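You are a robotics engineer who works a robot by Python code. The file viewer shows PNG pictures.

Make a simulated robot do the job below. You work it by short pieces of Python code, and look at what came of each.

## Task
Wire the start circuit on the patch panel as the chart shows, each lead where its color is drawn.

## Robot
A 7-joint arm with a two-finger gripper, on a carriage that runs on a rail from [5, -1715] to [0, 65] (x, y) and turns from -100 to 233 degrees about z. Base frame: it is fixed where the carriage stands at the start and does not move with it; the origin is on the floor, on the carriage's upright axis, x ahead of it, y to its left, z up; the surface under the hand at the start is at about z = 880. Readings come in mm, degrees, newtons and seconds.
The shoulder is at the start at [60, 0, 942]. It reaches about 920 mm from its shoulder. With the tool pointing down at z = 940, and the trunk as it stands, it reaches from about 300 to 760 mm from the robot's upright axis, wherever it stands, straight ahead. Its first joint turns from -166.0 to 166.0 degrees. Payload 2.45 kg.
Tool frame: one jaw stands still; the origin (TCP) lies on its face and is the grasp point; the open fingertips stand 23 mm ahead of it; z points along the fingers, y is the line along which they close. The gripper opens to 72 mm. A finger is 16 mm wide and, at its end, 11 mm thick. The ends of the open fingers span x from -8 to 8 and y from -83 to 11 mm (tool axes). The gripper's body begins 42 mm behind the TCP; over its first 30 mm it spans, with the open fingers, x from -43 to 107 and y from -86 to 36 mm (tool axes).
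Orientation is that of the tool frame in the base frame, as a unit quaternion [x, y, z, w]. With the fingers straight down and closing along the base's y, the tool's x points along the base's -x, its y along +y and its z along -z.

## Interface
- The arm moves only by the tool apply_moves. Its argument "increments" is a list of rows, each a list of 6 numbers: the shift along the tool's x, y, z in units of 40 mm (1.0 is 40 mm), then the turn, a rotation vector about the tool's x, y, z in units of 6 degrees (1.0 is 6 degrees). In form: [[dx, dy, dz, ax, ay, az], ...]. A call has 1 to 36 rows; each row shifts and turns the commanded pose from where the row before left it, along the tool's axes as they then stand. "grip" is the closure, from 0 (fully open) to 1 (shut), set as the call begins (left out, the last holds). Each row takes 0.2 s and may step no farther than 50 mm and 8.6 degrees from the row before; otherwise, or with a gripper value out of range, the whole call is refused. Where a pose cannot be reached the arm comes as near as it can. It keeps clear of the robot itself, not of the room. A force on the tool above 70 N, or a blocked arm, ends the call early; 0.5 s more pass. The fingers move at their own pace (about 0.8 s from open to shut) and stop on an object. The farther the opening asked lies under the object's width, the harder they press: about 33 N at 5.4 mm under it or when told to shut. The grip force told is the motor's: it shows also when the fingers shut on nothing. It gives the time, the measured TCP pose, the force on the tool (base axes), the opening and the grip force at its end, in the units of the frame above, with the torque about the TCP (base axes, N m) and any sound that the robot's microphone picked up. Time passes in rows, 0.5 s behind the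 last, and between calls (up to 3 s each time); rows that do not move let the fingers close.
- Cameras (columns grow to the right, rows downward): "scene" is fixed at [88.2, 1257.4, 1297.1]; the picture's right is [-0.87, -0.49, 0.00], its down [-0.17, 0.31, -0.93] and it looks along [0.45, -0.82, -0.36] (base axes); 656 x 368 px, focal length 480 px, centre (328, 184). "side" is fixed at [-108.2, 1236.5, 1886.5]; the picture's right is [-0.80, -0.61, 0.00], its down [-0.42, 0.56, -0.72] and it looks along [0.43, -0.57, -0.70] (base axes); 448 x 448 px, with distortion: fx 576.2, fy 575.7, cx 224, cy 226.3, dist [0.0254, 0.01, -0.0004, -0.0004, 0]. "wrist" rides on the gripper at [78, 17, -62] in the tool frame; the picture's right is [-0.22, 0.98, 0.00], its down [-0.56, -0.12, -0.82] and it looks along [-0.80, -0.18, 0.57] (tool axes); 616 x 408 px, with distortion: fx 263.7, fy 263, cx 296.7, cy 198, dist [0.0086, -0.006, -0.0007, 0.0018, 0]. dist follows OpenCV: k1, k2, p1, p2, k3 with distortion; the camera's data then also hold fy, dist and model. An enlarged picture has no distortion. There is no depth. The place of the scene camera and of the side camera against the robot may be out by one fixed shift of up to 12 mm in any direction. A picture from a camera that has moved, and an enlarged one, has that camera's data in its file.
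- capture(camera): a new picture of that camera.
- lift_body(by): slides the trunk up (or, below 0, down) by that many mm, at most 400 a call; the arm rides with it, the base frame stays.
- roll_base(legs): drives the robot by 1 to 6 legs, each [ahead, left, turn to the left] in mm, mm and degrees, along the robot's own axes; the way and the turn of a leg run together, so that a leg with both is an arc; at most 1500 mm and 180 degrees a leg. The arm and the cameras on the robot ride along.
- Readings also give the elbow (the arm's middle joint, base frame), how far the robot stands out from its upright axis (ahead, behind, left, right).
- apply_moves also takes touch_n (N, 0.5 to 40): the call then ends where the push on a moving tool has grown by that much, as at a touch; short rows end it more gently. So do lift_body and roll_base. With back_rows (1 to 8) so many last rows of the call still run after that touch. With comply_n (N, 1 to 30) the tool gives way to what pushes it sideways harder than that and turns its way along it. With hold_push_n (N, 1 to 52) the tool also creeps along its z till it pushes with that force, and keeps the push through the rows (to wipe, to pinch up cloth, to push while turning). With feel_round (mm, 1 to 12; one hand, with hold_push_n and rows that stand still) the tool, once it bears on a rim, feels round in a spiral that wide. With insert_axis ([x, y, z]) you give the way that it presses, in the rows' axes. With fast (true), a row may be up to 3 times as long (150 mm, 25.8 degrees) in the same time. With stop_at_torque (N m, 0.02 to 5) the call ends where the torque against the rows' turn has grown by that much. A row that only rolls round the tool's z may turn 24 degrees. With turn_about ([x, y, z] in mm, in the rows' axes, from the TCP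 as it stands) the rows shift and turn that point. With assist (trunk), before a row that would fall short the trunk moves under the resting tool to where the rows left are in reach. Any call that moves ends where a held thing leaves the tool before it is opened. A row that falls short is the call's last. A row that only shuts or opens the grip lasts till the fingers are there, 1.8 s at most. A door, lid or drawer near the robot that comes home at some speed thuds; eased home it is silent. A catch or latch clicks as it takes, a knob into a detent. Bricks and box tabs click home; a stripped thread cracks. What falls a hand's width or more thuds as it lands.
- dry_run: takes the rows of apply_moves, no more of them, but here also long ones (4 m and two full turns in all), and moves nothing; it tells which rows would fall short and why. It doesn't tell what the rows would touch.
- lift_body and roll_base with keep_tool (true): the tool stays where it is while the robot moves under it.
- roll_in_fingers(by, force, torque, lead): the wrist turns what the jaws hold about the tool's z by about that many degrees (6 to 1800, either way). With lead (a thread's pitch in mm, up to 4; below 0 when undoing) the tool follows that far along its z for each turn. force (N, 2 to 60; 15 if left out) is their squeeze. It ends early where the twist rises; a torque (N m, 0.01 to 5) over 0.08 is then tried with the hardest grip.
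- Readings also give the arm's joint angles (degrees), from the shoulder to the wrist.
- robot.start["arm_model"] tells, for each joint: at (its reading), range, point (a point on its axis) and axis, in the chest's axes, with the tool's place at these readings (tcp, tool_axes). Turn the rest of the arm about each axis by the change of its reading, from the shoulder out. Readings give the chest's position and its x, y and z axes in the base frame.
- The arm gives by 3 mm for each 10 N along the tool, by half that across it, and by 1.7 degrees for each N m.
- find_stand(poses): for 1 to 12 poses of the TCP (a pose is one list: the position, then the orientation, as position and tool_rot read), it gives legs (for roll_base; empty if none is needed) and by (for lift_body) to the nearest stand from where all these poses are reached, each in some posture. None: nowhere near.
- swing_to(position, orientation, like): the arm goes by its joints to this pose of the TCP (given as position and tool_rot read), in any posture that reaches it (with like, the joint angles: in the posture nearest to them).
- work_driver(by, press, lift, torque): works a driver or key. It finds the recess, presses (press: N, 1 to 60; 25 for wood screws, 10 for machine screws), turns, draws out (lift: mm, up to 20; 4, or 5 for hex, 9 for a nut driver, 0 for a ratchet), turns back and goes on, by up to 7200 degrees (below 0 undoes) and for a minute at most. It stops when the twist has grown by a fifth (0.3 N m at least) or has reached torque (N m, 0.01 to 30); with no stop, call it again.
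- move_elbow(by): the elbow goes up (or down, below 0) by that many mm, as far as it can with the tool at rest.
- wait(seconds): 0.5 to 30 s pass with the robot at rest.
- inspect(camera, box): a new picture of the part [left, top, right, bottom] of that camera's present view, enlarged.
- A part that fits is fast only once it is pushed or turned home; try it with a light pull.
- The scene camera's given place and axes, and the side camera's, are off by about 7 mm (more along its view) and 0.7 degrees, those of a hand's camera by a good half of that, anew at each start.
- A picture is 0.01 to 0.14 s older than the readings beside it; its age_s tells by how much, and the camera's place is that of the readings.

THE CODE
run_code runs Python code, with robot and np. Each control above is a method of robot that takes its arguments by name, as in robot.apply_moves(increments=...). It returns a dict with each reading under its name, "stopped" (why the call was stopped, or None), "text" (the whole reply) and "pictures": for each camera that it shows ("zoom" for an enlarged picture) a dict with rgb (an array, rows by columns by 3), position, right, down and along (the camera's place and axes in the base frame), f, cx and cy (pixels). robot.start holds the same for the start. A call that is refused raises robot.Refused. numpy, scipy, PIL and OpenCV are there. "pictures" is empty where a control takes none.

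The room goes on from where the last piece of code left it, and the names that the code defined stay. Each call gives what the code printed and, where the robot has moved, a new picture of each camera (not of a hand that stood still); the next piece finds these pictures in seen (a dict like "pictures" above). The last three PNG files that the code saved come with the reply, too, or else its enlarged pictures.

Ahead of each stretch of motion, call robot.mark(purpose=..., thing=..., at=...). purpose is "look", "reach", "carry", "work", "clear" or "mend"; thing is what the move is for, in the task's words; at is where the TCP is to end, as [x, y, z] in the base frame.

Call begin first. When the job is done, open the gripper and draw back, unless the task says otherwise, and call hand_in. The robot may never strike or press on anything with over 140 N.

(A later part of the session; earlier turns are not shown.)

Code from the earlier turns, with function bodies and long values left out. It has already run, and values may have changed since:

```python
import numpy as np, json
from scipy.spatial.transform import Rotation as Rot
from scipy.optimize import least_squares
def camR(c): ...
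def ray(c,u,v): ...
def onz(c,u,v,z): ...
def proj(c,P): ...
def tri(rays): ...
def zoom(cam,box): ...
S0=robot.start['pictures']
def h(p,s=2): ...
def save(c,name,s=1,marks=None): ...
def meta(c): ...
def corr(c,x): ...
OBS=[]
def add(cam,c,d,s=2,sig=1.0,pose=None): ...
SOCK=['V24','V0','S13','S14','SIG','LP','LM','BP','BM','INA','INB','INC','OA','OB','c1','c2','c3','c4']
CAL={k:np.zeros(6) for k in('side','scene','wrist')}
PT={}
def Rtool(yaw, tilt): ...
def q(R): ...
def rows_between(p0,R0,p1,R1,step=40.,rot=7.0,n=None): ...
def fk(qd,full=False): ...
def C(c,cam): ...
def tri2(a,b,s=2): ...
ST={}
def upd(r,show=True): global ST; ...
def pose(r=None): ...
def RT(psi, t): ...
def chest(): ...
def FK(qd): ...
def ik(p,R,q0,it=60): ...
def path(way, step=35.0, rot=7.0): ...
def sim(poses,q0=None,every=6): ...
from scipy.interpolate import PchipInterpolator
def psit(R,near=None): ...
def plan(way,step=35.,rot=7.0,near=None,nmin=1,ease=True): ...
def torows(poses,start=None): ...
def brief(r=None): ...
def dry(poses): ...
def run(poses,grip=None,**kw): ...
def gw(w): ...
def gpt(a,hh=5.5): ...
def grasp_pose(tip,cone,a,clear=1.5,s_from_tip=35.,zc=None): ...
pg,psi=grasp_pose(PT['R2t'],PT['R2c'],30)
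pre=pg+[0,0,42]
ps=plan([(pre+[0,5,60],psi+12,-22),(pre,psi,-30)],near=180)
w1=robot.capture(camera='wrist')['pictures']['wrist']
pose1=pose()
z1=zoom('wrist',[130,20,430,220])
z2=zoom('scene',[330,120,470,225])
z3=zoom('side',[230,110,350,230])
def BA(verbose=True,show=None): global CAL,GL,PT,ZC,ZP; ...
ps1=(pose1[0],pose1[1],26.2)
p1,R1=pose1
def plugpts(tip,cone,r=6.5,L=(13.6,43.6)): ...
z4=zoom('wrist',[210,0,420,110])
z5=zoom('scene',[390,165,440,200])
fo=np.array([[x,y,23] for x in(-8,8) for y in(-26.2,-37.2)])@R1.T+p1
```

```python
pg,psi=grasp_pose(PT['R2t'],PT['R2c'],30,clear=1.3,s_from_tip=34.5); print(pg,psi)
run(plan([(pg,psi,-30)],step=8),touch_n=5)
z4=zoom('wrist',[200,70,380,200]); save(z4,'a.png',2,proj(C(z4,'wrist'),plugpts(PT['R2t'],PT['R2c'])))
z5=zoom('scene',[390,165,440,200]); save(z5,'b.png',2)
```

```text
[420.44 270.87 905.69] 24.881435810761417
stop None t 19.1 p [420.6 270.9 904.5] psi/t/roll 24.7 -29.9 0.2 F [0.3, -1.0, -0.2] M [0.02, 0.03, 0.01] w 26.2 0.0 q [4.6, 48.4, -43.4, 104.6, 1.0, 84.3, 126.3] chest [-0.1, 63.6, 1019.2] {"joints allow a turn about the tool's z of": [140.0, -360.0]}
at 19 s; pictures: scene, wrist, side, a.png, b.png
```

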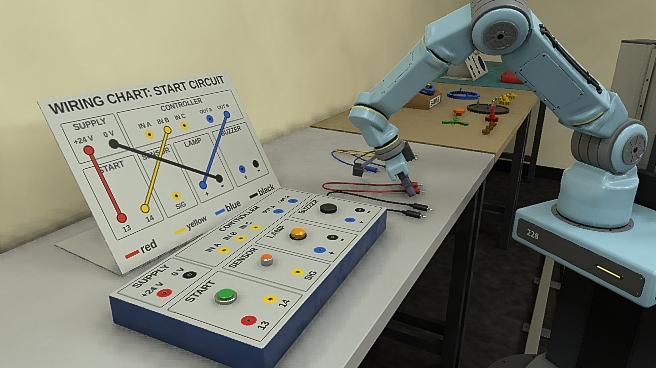

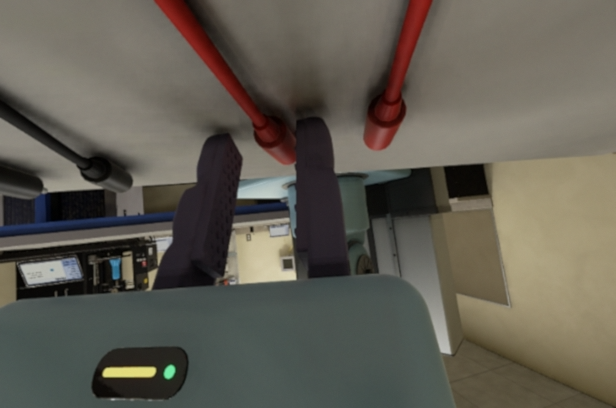

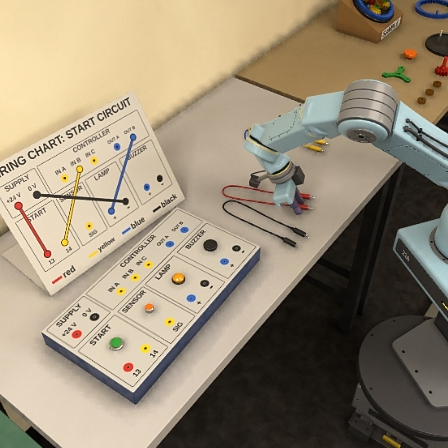

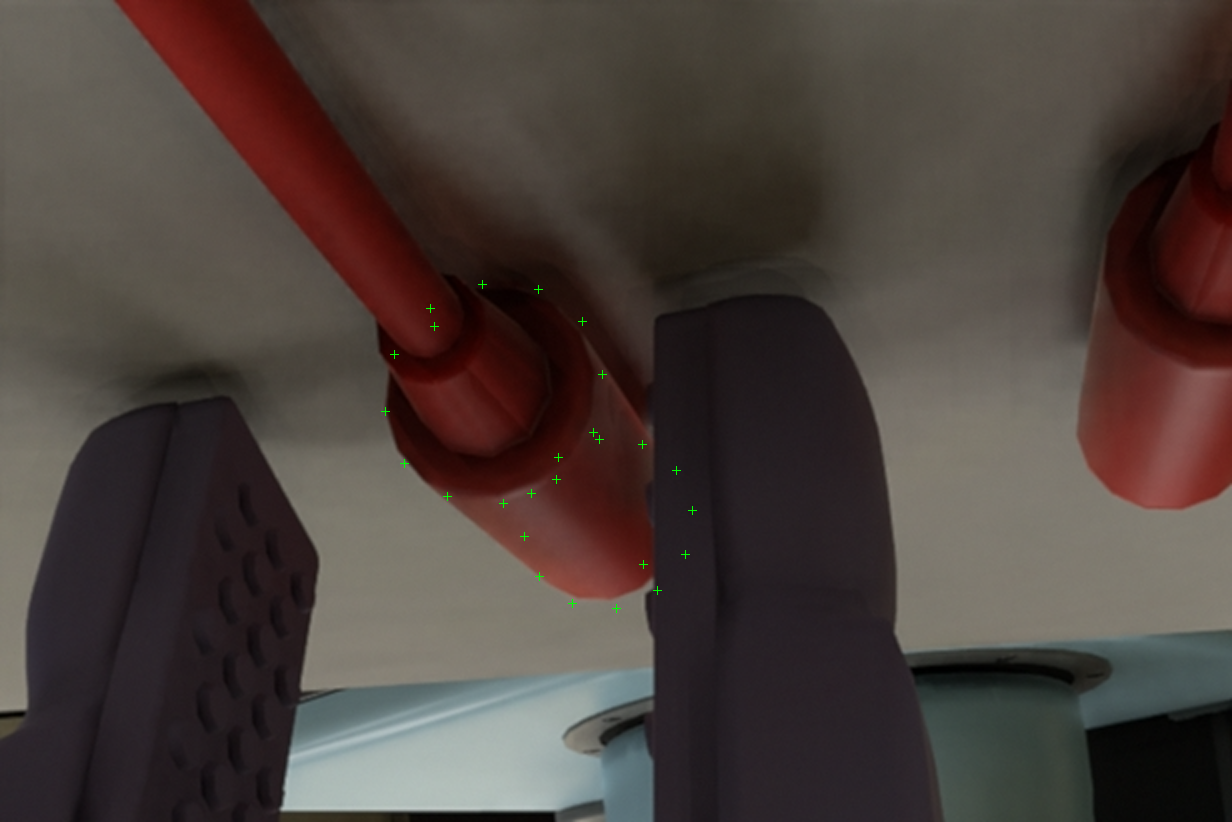

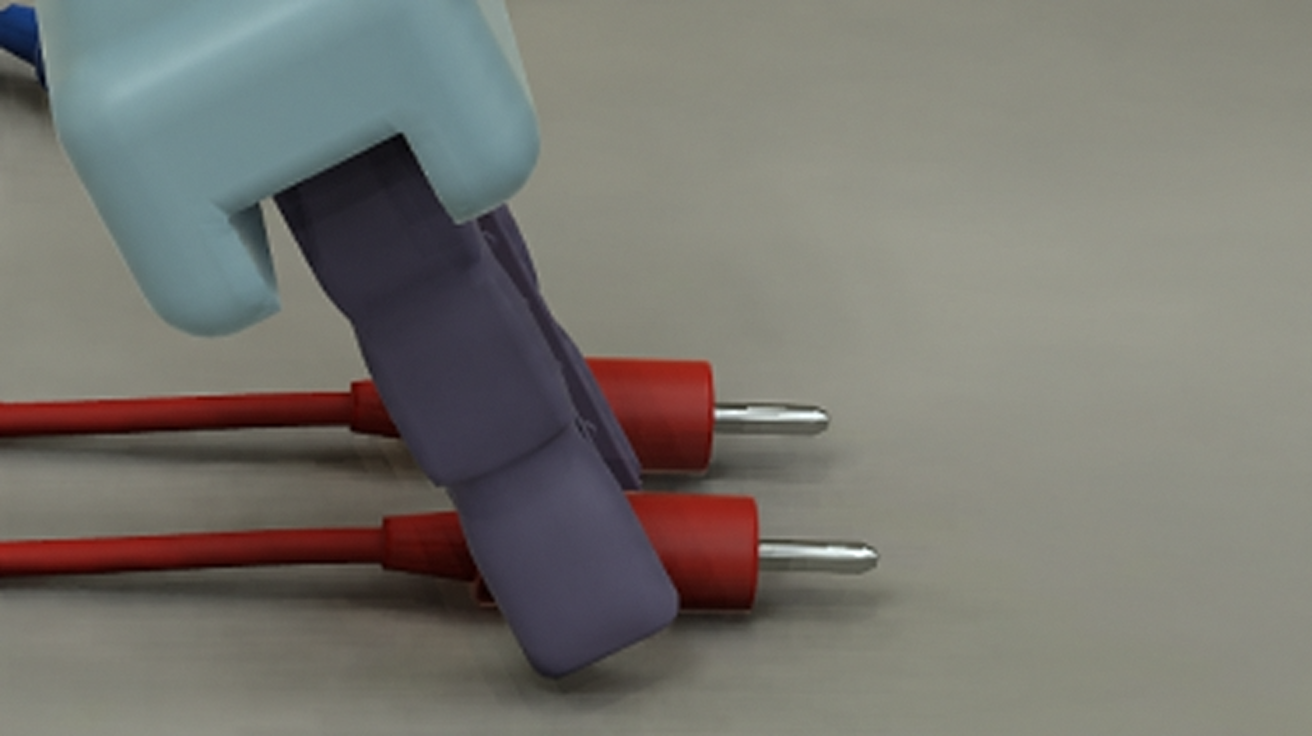

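```python
def grip(g,n=1):
    upd(robot.apply_moves(increments=[[0]*6]*n,grip=g),False); brief()
grip(1.0)
pG,RG=pose()
held=dict(tip=RG.T@(PT['R2t']-pG),cone=RG.T@(PT['R2c']-pG)); print(held)
z4=zoom('wrist',[200,70,380,200]); save(z4,'a.png',2)
z5=zoom('scene',[390,165,440,200]); save(z5,'b.png',2)
ps=plan([(pG+[5,0,70],25,-24),([445,262,1180],35,25),([440,290,1340],45,60)]); dry(ps)
```

```text
stop None t 19.9 p [420.5 270.9 904.8] psi/t/roll 24.6 -30.0 0.1 F [-1.1, 1.1, 0.5] M [-0.02, 0.03, -0.01] w 11.4 33.3 q [4.6, 48.3, -43.4, 104.6, 1.0, 84.3, 126.3] chest [-0.2, 63.5, 1019.2] {'mean force': [0.02, -0.02, 0.67], "joints allow a turn about the tool's z of": [140.0, -360.0]}
{'tip': array([-28.18,  -7.65,  36.24]), 'cone': array([18.63, -7.87,  9.38])}
16 rows: every row is in reach
at 20 s; pictures: scene, wrist, side, a.png, b.png
```

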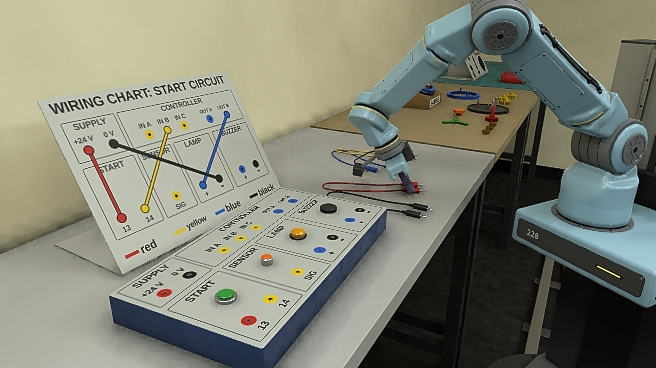

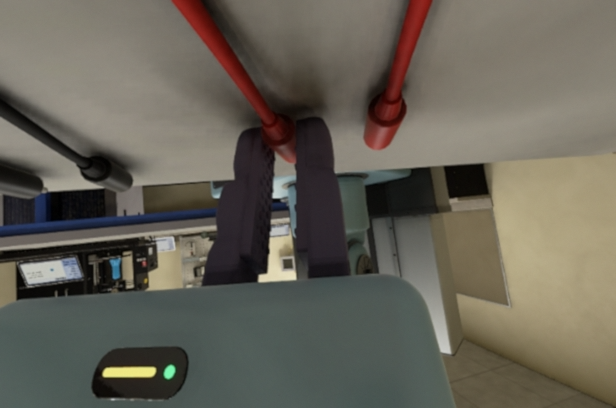

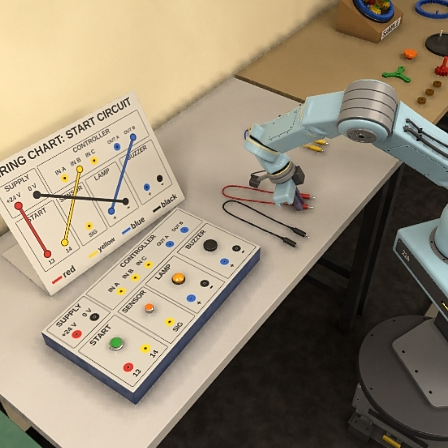

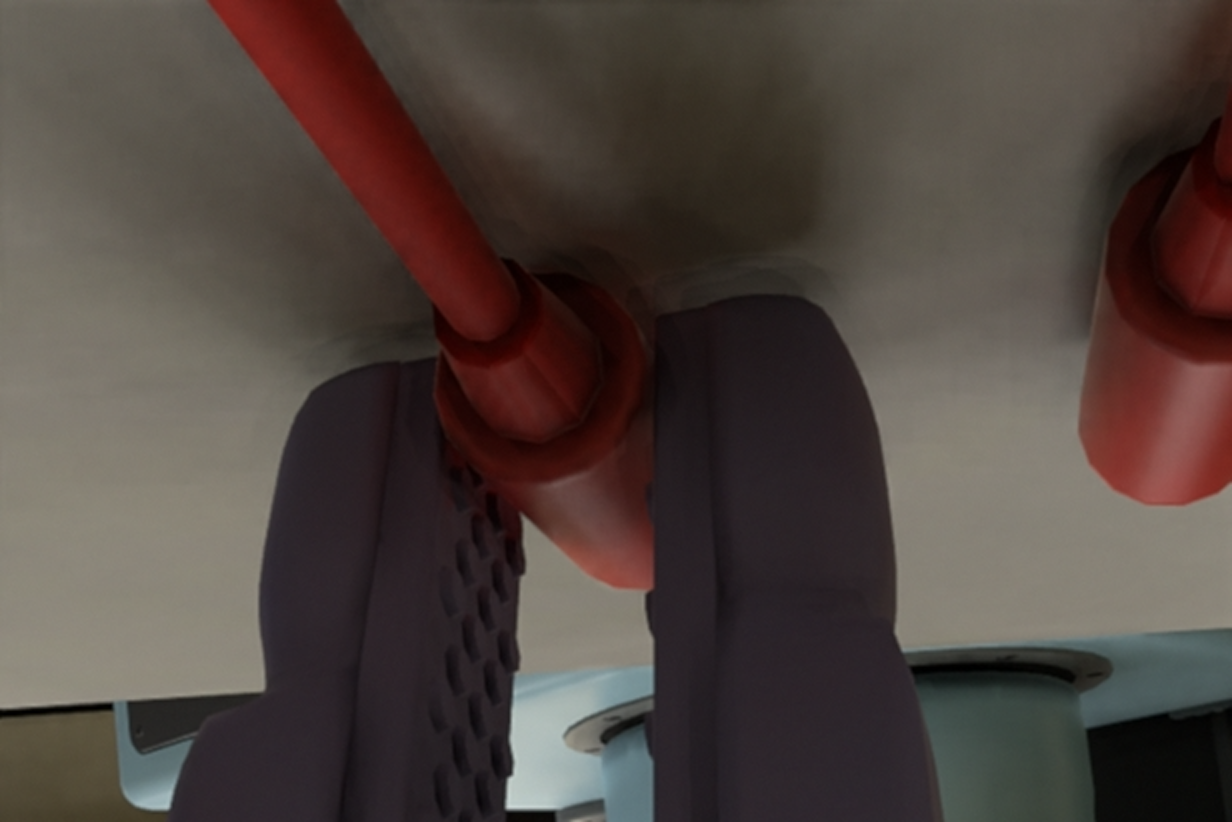

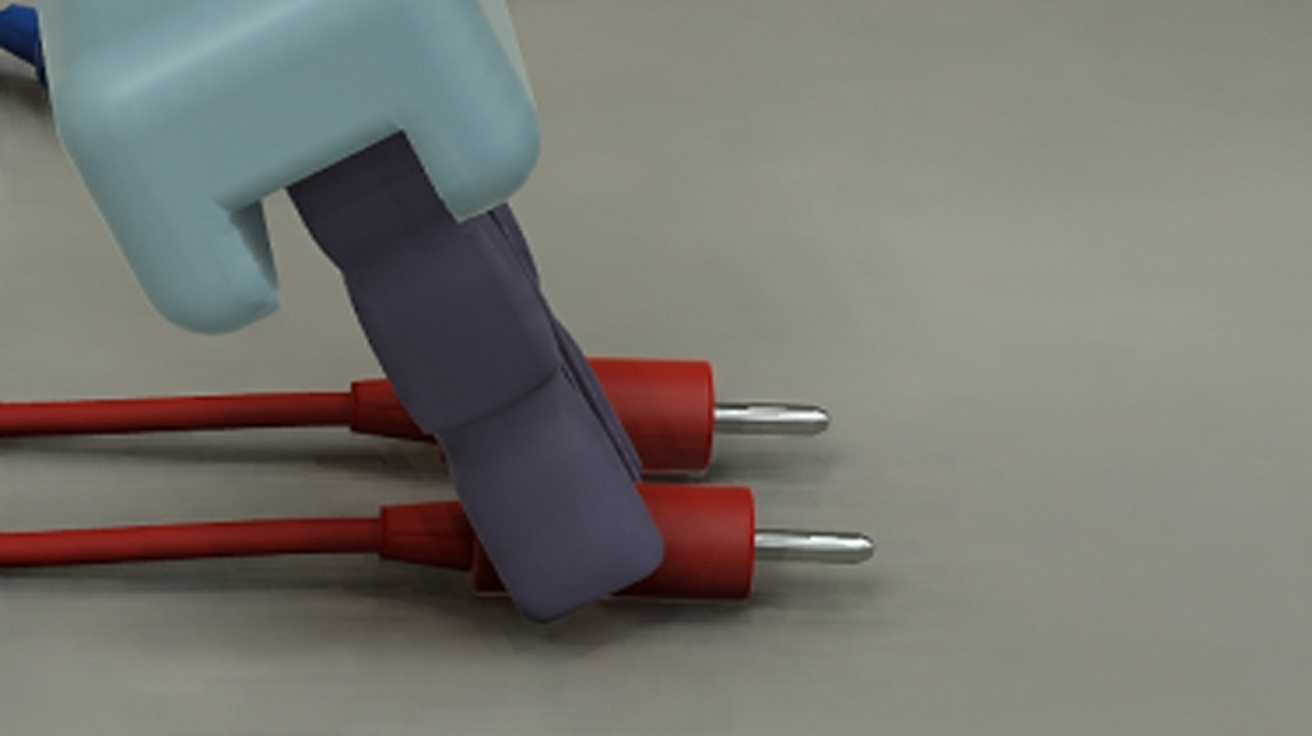

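```python
robot.mark(purpose='carry',thing='red lead, first plug to socket 13',at=[400,868,965])
ps=plan([(pG+[5,0,70],25,-24),([445,262,1180],35,25),([440,290,1320],45,60)],step=28,rot=6)
run(ps)
z5=zoom('scene',[250,0,500,230]); save(z5,'b.png',2)
z6=zoom('side',[200,0,448,260]); save(z6,'c.png',2)
```

```text
stop None t 24.2 p [ 440.6  288.  1321.7] psi/t/roll 45.0 60.1 -0.2 F [0.7, 0.8, -0.1] M [-0.03, 0.01, 0.03] w 11.4 33.0 q [-22.5, -16.4, -51.2, 107.8, 8.4, 30.8, 138.7] chest [-0.1, 63.7, 1019.2] {"joints allow a turn about the tool's z of": [50.0, -360.0]}
at 27 s; pictures: scene, wrist, side, b.png, c.png
```

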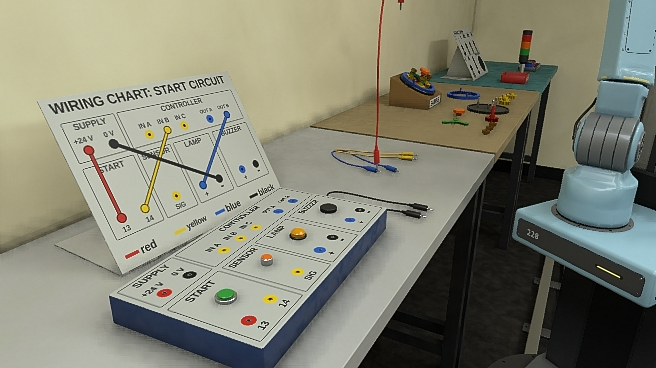

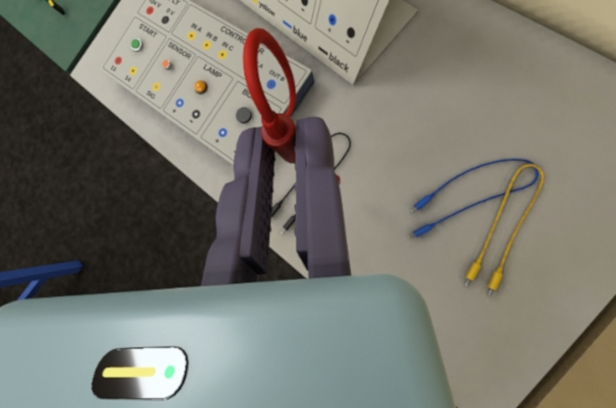

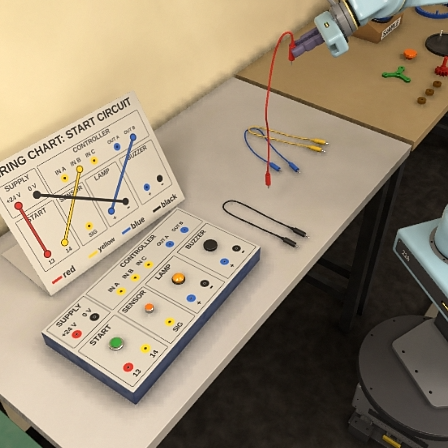

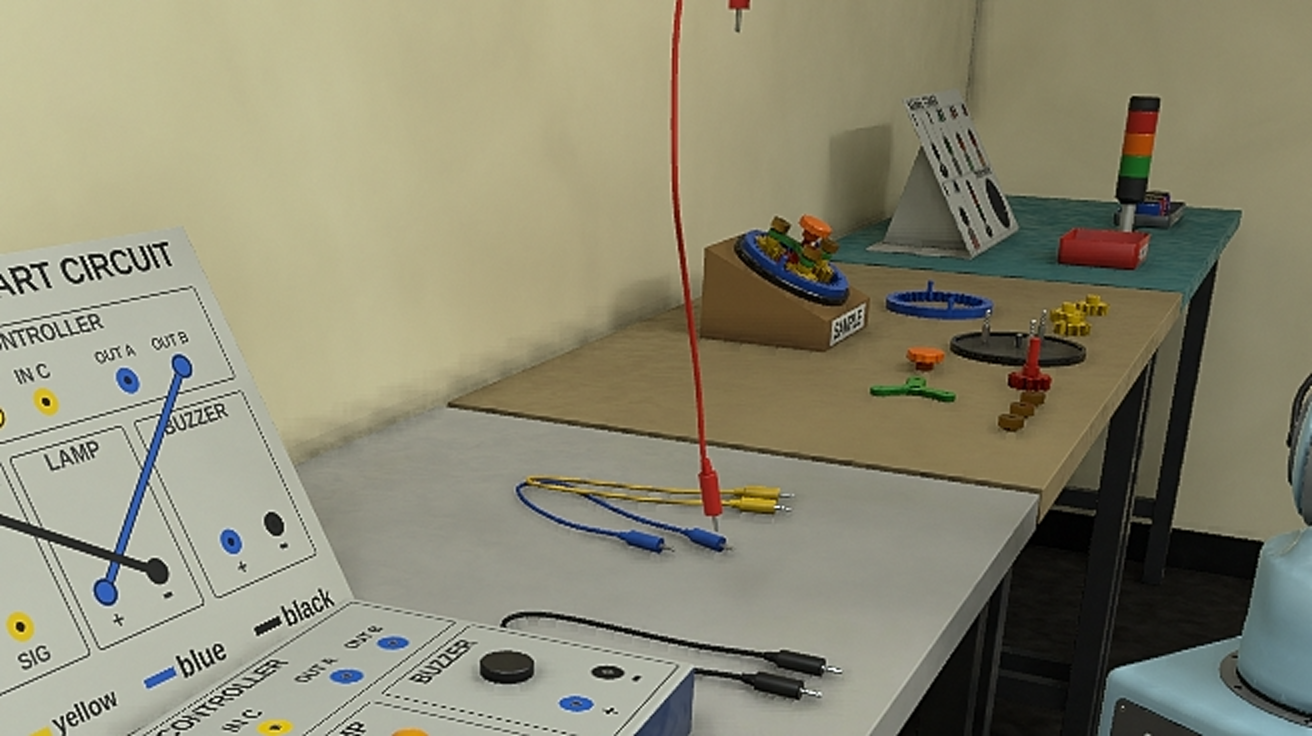

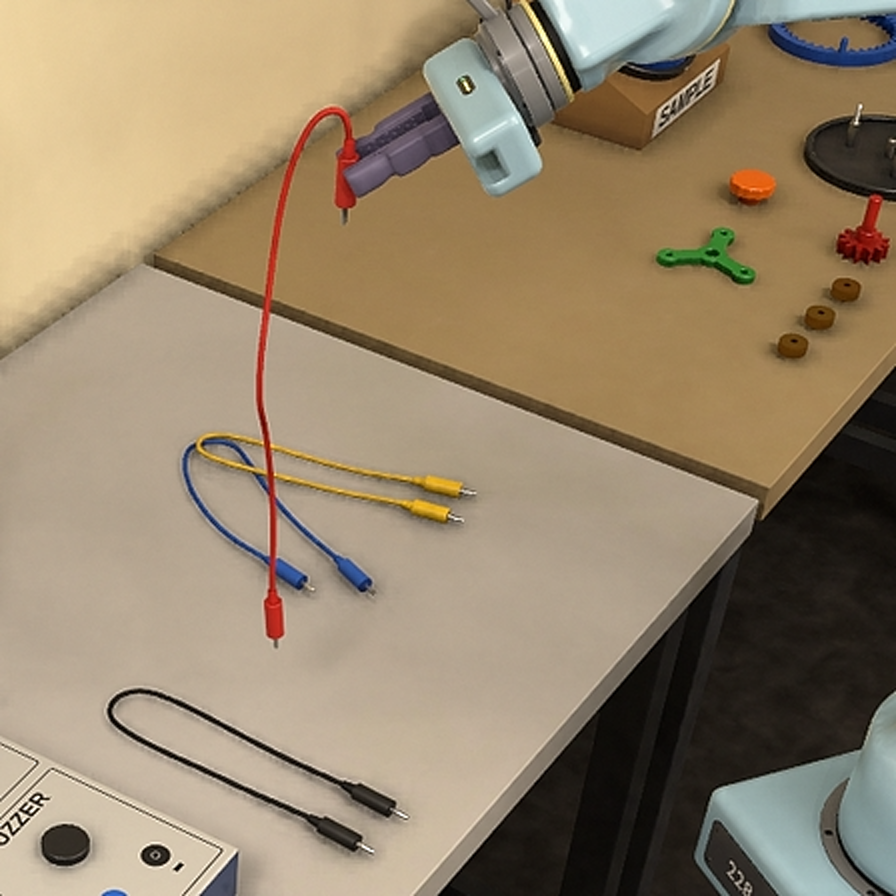

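```python
p1,R1=pose()
pt,e=tri2((z6,(276,647)),(z5,(716,531))); print('hang tip',pt,e,pt-p1)
ph,e=tri2((z6,(345,222)),(z5,(738,31))); print('held tip',R1.T@(ph-p1),e)
z7=zoom('wrist',[100,0,300,150]); c=C(z7,'wrist')
save(z7,'a.png',2,proj(c,[PT[k] for k in SOCK]))
print({k:(proj(c,PT[k])[0]*2).round(1).tolist() for k in SOCK})
z8=zoom('wrist',[105,0,215,100]); save(z8,'b.png',2)
z9=zoom('wrist',[390,150,560,305]); save(z9,'c.png',2,proj(C(z9,'wrist'),[PT[k] for k in PT if k[0] in 'YB' and k[-1] in 'tc']))
```

```text
hang tip [442.48 339.79 967.31] [12.65, 12.65] [   1.88   51.79 -354.39]
held tip [-29.55  -3.7   36.52] [0.33, 0.33]
{'V24': [342.7, 63.5], 'V0': [427.6, 115.5], 'S13': [169.5, 338.1], 'S14': [250.8, 393.6], 'SIG': [377.2, 481.2], 'LP': [506.1, 568.7], 'LM': [596.3, 630.3], 'BP': [740.9, 730.2], 'BM': [840.0, 797.7], 'INA': [569.9, 201.9], 'INB': [652.9, 252.2], 'INC': [739.0, 305.1], 'OA': [889.8, 395.6], 'OB': [1005.6, 466.3], 'c1': [360.4, -96.7], 'c2': [59.7, 386.4], 'c3': [840.5, 942.6], 'c4': [1222.8, 391.0]}
at 28 s; pictures: a.png, b.png, c.png
```

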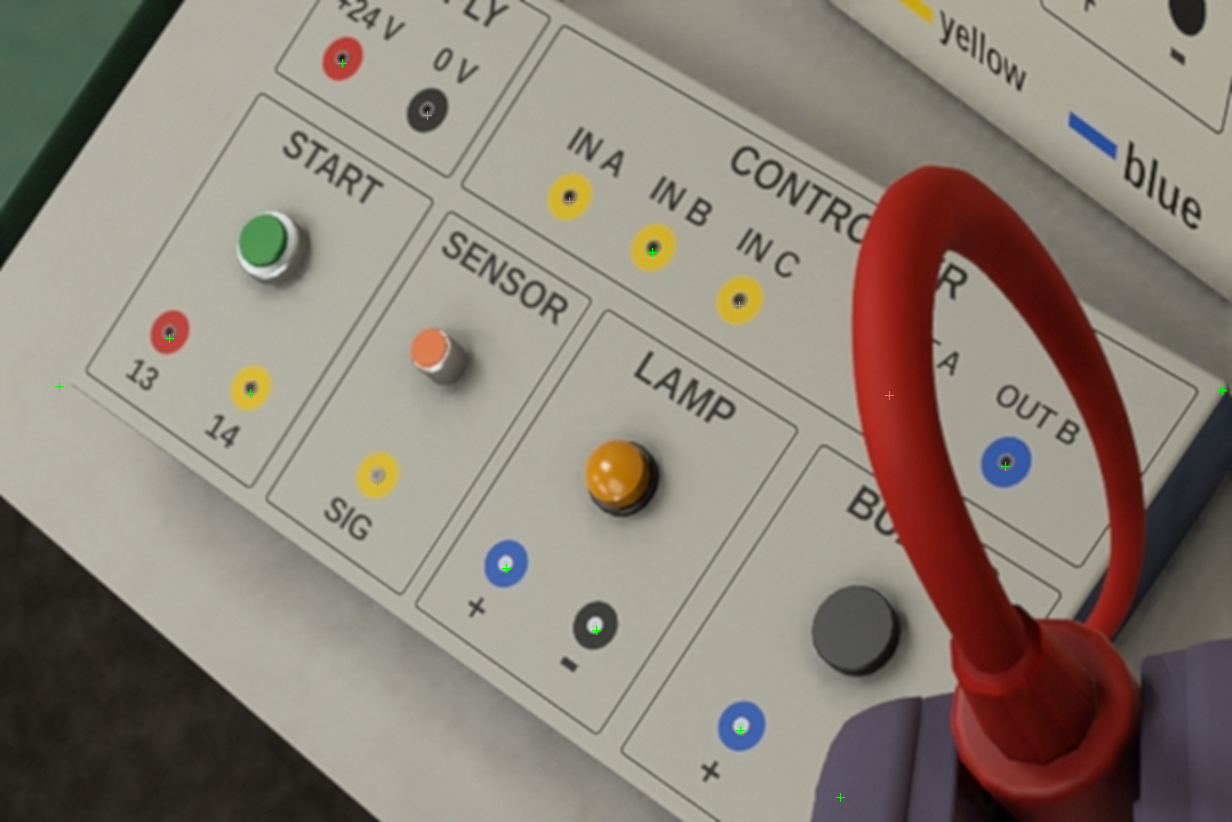

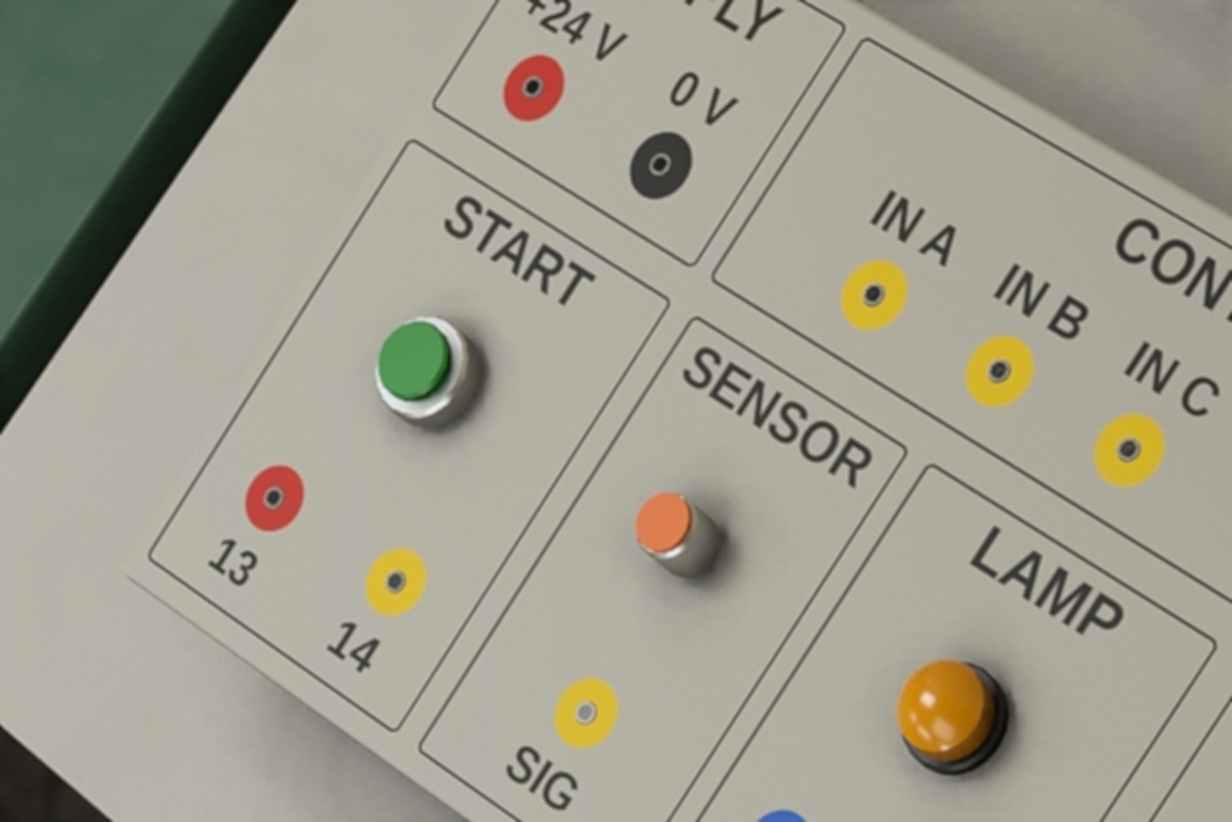

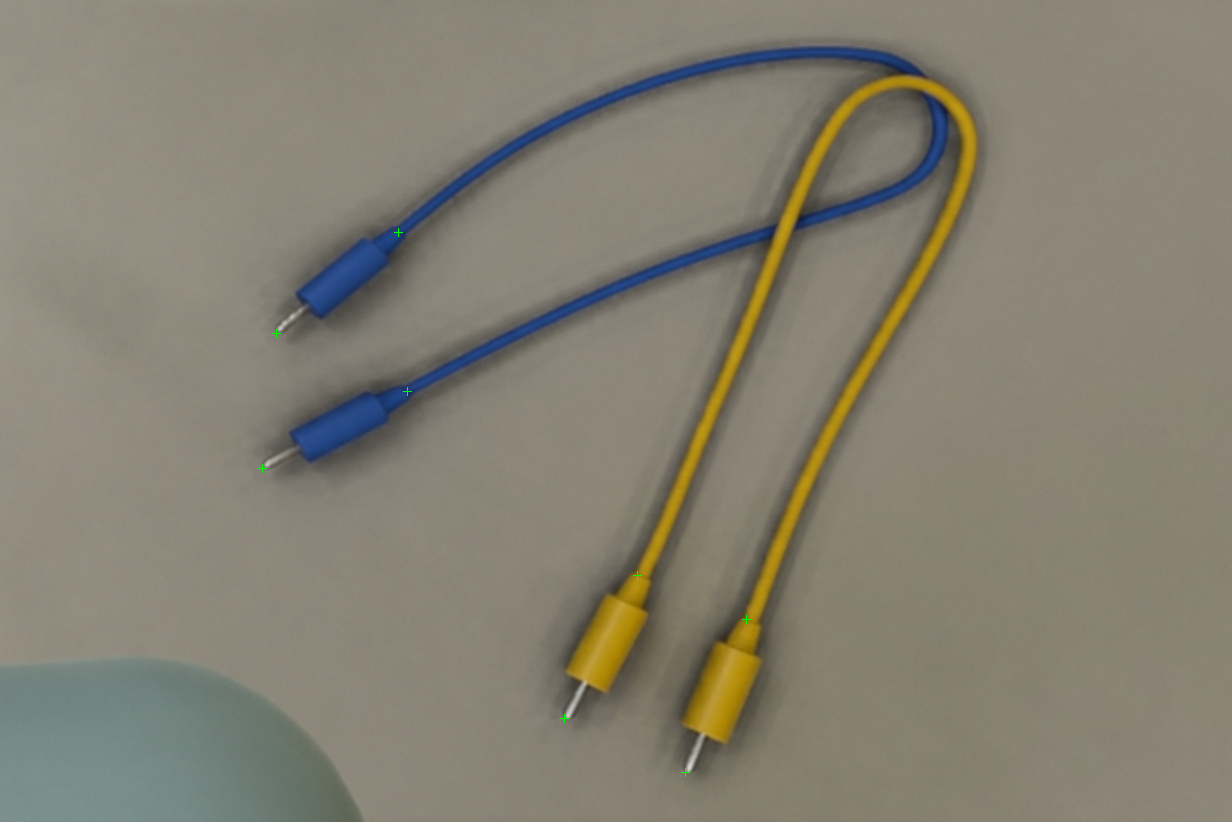

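```python
add('wrist',z8,dict(V24=(533,87),V0=(660,164),S13=(274,497),S14=(395,581),SIG=(586,712),INA=(874,294),INB=(999,370),INC=(1129,449)),sig=1.2)
add('wrist',z7,dict(LP=(506,563),LM=(595,624),BP=(741,725),OB=(1006,461)),sig=1.)
add('wrist',z9,dict(B2t=(277,333),B2c=(398,233),B1t=(263,468),B1c=(407,391),Y2t=(566,718),Y2c=(643,576),Y1t=(687,772),Y1c=(751,621)),sig=1.2)
BA(show=['V24','S13','V0','S14'])
print('held tip',R1.T@(tri2((z6,(345,222)),(z5,(738,31)))[0]-p1))
ps=plan([([410,530,1312],55,60)],step=20)
run(ps)
z5=zoom('scene',[220,0,470,260]); save(z5,'b.png',2)
z6=zoom('side',[120,40,370,290]); save(z6,'c.png',2)
```

```text
cost 47.9 {'side': array([ 0.13,  0.58, -0.2 , -5.45,  5.71, 17.82]), 'scene': array([ 0.02, -0.87,  0.36, -9.02,  3.36, -3.99]), 'wrist': array([-0.26, -0.05, -0.21, -1.42,  0.96,  8.47])} ZP,ZC 931.38 887.67 [-31.41   7.6   22.55] sd [0.05 0.03 0.08 0.14 0.44 0.34 0.59 0.39]
S13 [405.17 884.49 931.4 ] [0.85 1.01 0.62]
S14 [408.02 834.91 931.41] [0.78 0.95 0.62]
V0 [540.24 842.56 931.42] [0.8  0.97 0.62]
V24 [537.53 892.21 931.43] [0.86 1.03 0.62]
[('wrist', 'f_m+', [0.5, -2.4]), ('wrist', 'f_m-', [0.9, -2.1]), ('wrist', 'f_u+', [-0.1, -4.7]), ('wrist', 'f_f+', [-0.5, -2.8]), ('wrist', 'f_g+', [-0.2, 2.3]), ('wrist', 'f_m+', [2.1, 2.2]), ('wrist', 'f_m-', [2.1, 3.1]), ('wrist', 'f_f+', [-5.0, 3.3])]
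held tip [-29.02  -3.79  36.49]
stop None t 31.1 p [ 408.7  529.8 1310.4] psi/t/roll 55.3 59.9 -0.1 F [0.4, -0.7, -0.6] M [-0.06, 0.01, -0.02] w 11.4 32.5 q [-32.6, 8.9, -50.8, 93.7, 35.0, 31.0, 130.0] chest [-0.2, 63.2, 1019.2] {"joints allow a turn about the tool's z of": [70.0, -320.0]}
at 34 s; pictures: scene, wrist, side, b.png, c.png
```

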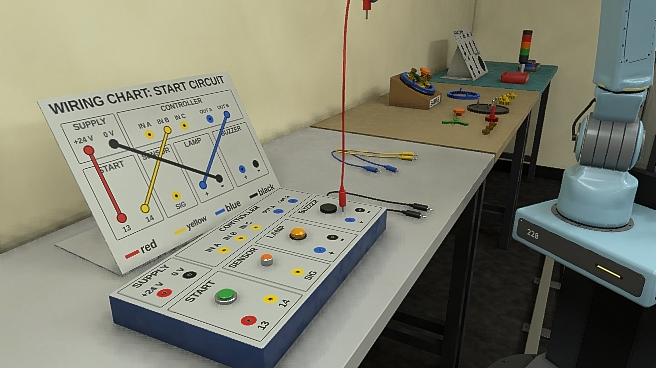

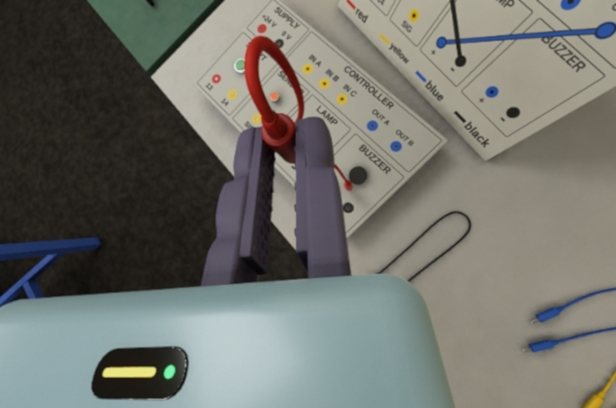

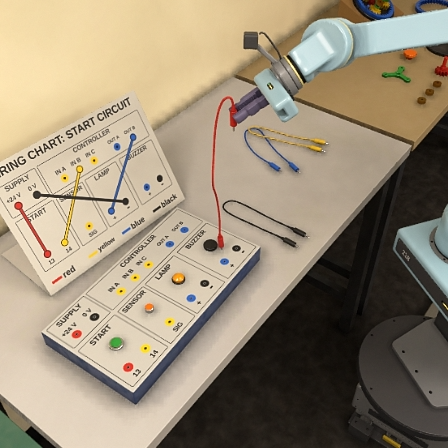

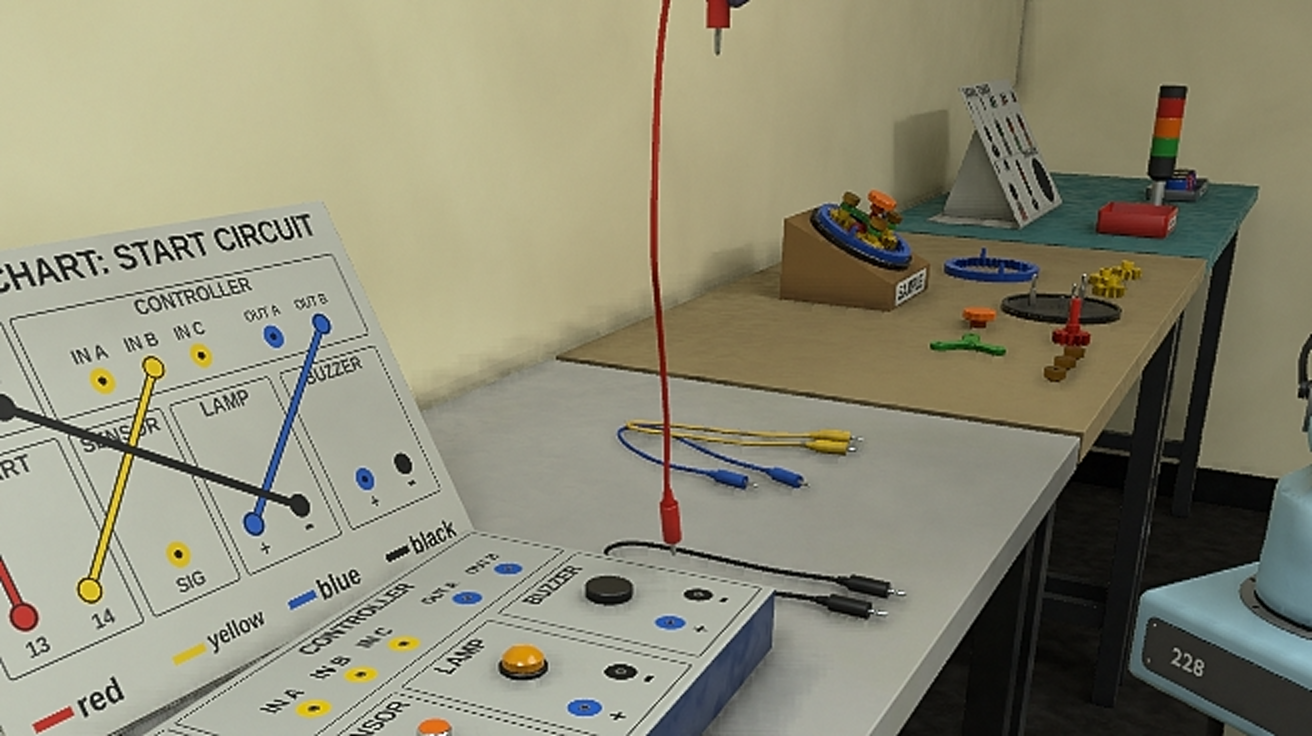

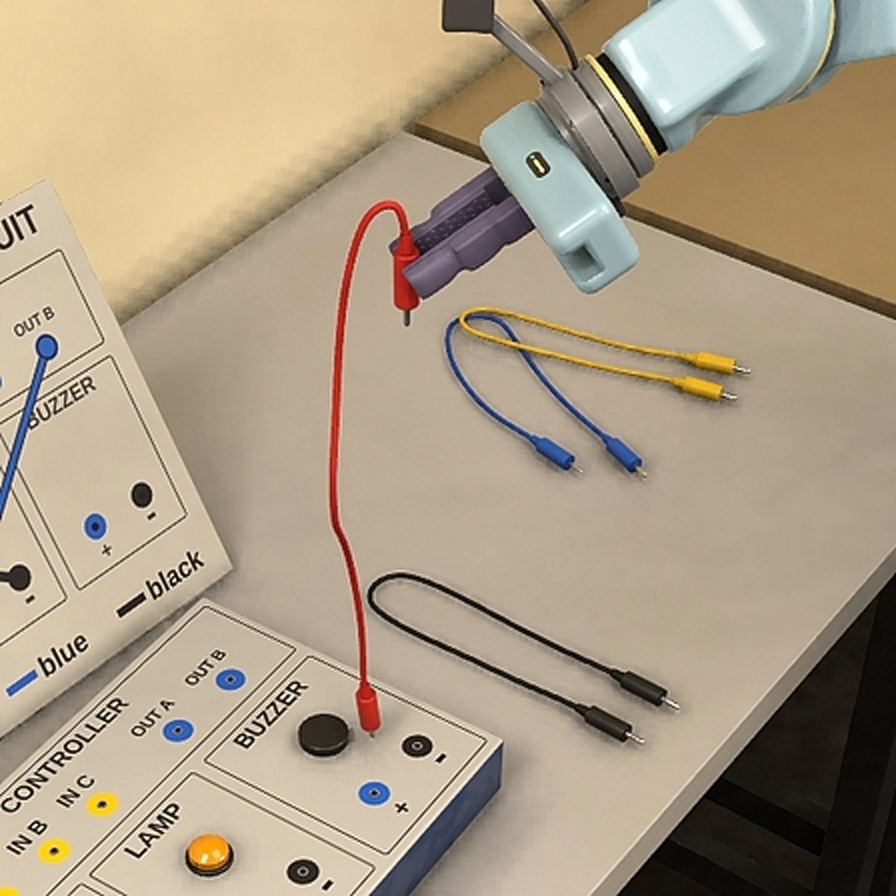

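```python
p1,R1=pose()
pt,e=tri2((z6,(372,735)),(z5,(673,553))); print('hang tip',pt,e,pt-p1)
ph,e=tri2((z6,(407,326)),(z5,(717,54))); print('held tip',R1.T@(ph-p1),e)
for i in range(3):
    c=robot.capture(camera='wrist')['pictures']['wrist']; im=c['rgb'].astype(int)
    m=(im[...,0]>im[...,1]+60)&(im[...,0]>im[...,2]+60); m[:178]=0; m[:,:336]=0; m[230:]=0; m[:,400:]=0
    v,u=np.nonzero(m); print(onz(C(c,'wrist'),u.mean()+.5,v.mean()+.5,985) if len(u) else None)
tipT=np.array([-28.6,-5.7,36.3])
def over(sock,hgt,psi,t,tip=None):
    R=RT(psi,t); return PT[sock]+[0,0,hgt]-R@(tipT if tip is None else tip)
hv=over('S13',14,63,60); print(hv)
ps=plan([([410,548,1282],56,60),([405,720,1150],60,60),(hv+[0,-12,28],63,60),(hv,63,60)],step=22); dry(ps)
```

```text
hang tip [425.75 562.91 976.75] [1.36, 1.36] [  17.05   33.11 -333.65]
held tip [-27.98  -5.49  36.42] [0.33, 0.33]
None
None
None
[402.47 866.63 988.31]
23 rows: every row is in reach
at 37 s; pictures: scene, wrist, side
```

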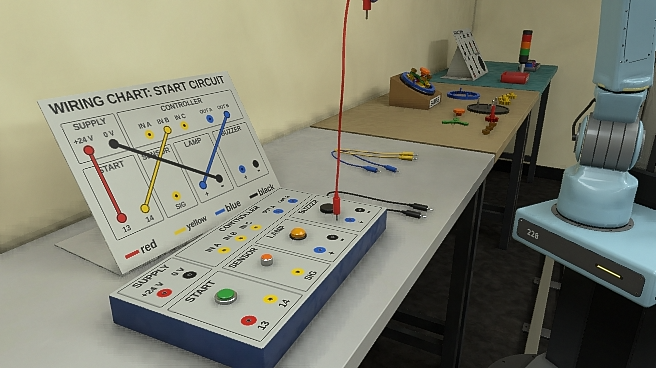

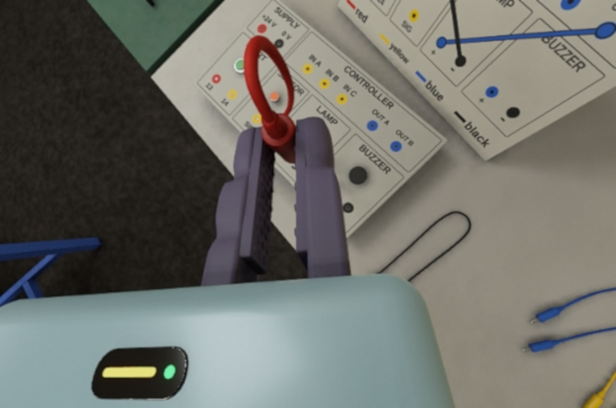

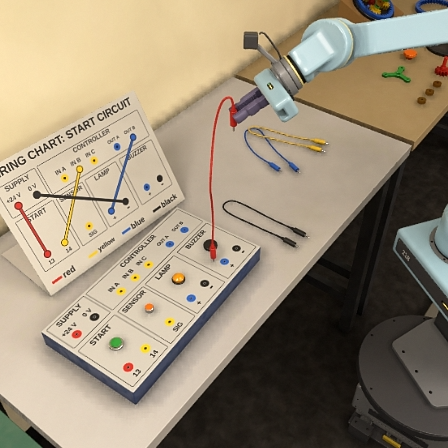

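```python
tipT=np.array([-28.2,-5.6,36.4]); hv=over('S13',14,63,60)
ps=plan([([412,536,1270],56,60),([412,600,1232],58,60),([408,730,1135],60,60),(hv+[0,-14,26],63,60),(hv,63,60)],step=20)
run(ps)
def box_at(cam,P,hw,hh=None):
    u,v=proj(C(S0[cam] if cam!='wrist' else robot.capture(camera='wrist')['pictures']['wrist'],cam),P)[0]; hh=hh or hw
    return [max(0,u-hw),max(0,v-hh),u+hw,v+hh]
def views(P,hw=(54,37,70)):
    global zs,zd,zw
    zs=zoom('scene',box_at('scene',P,hw[0],hw[0]*.56)); zd=zoom('side',box_at('side',P,hw[1])); zw=zoom('wrist',box_at('wrist',P,hw[2],hw[2]*.66))
def showins(sock):
    p,R=pose(); tp=p+R@tipT; views(PT[sock]+[0,0,18])
    for z,cam,n in((zs,'scene','a.png'),(zd,'side','b.png'),(zw,'wrist','c.png')):
        m=proj(C(z,cam),[PT[sock],tp]); save(z,n,2,m); print(cam,'socket,tip predicted',(m*2-.5).round(1).tolist())
showins('S13')
```

```text
stop None t 42.4 p [403.  866.8 989.4] psi/t/roll 63.1 60.2 0.4 F [-0.1, 0.7, -0.3] M [0.01, -0.02, 0.03] w 11.4 32.8 q [-19.1, 63.5, -29.0, 54.6, 78.1, 15.6, 116.0] chest [-0.4, 63.1, 1019.3] {"joints allow a turn about the tool's z of": [50.0, -360.0]}
scene socket,tip predicted [[675.6, 523.5], [657.1, 393.8]]
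side socket,tip predicted [[462.9, 521.7], [443.3, 465.0]]
wrist socket,tip predicted [[665.8, 476.7], [635.4, 410.2]]
at 42 s; pictures: scene, wrist, side, a.png, b.png, c.png
```

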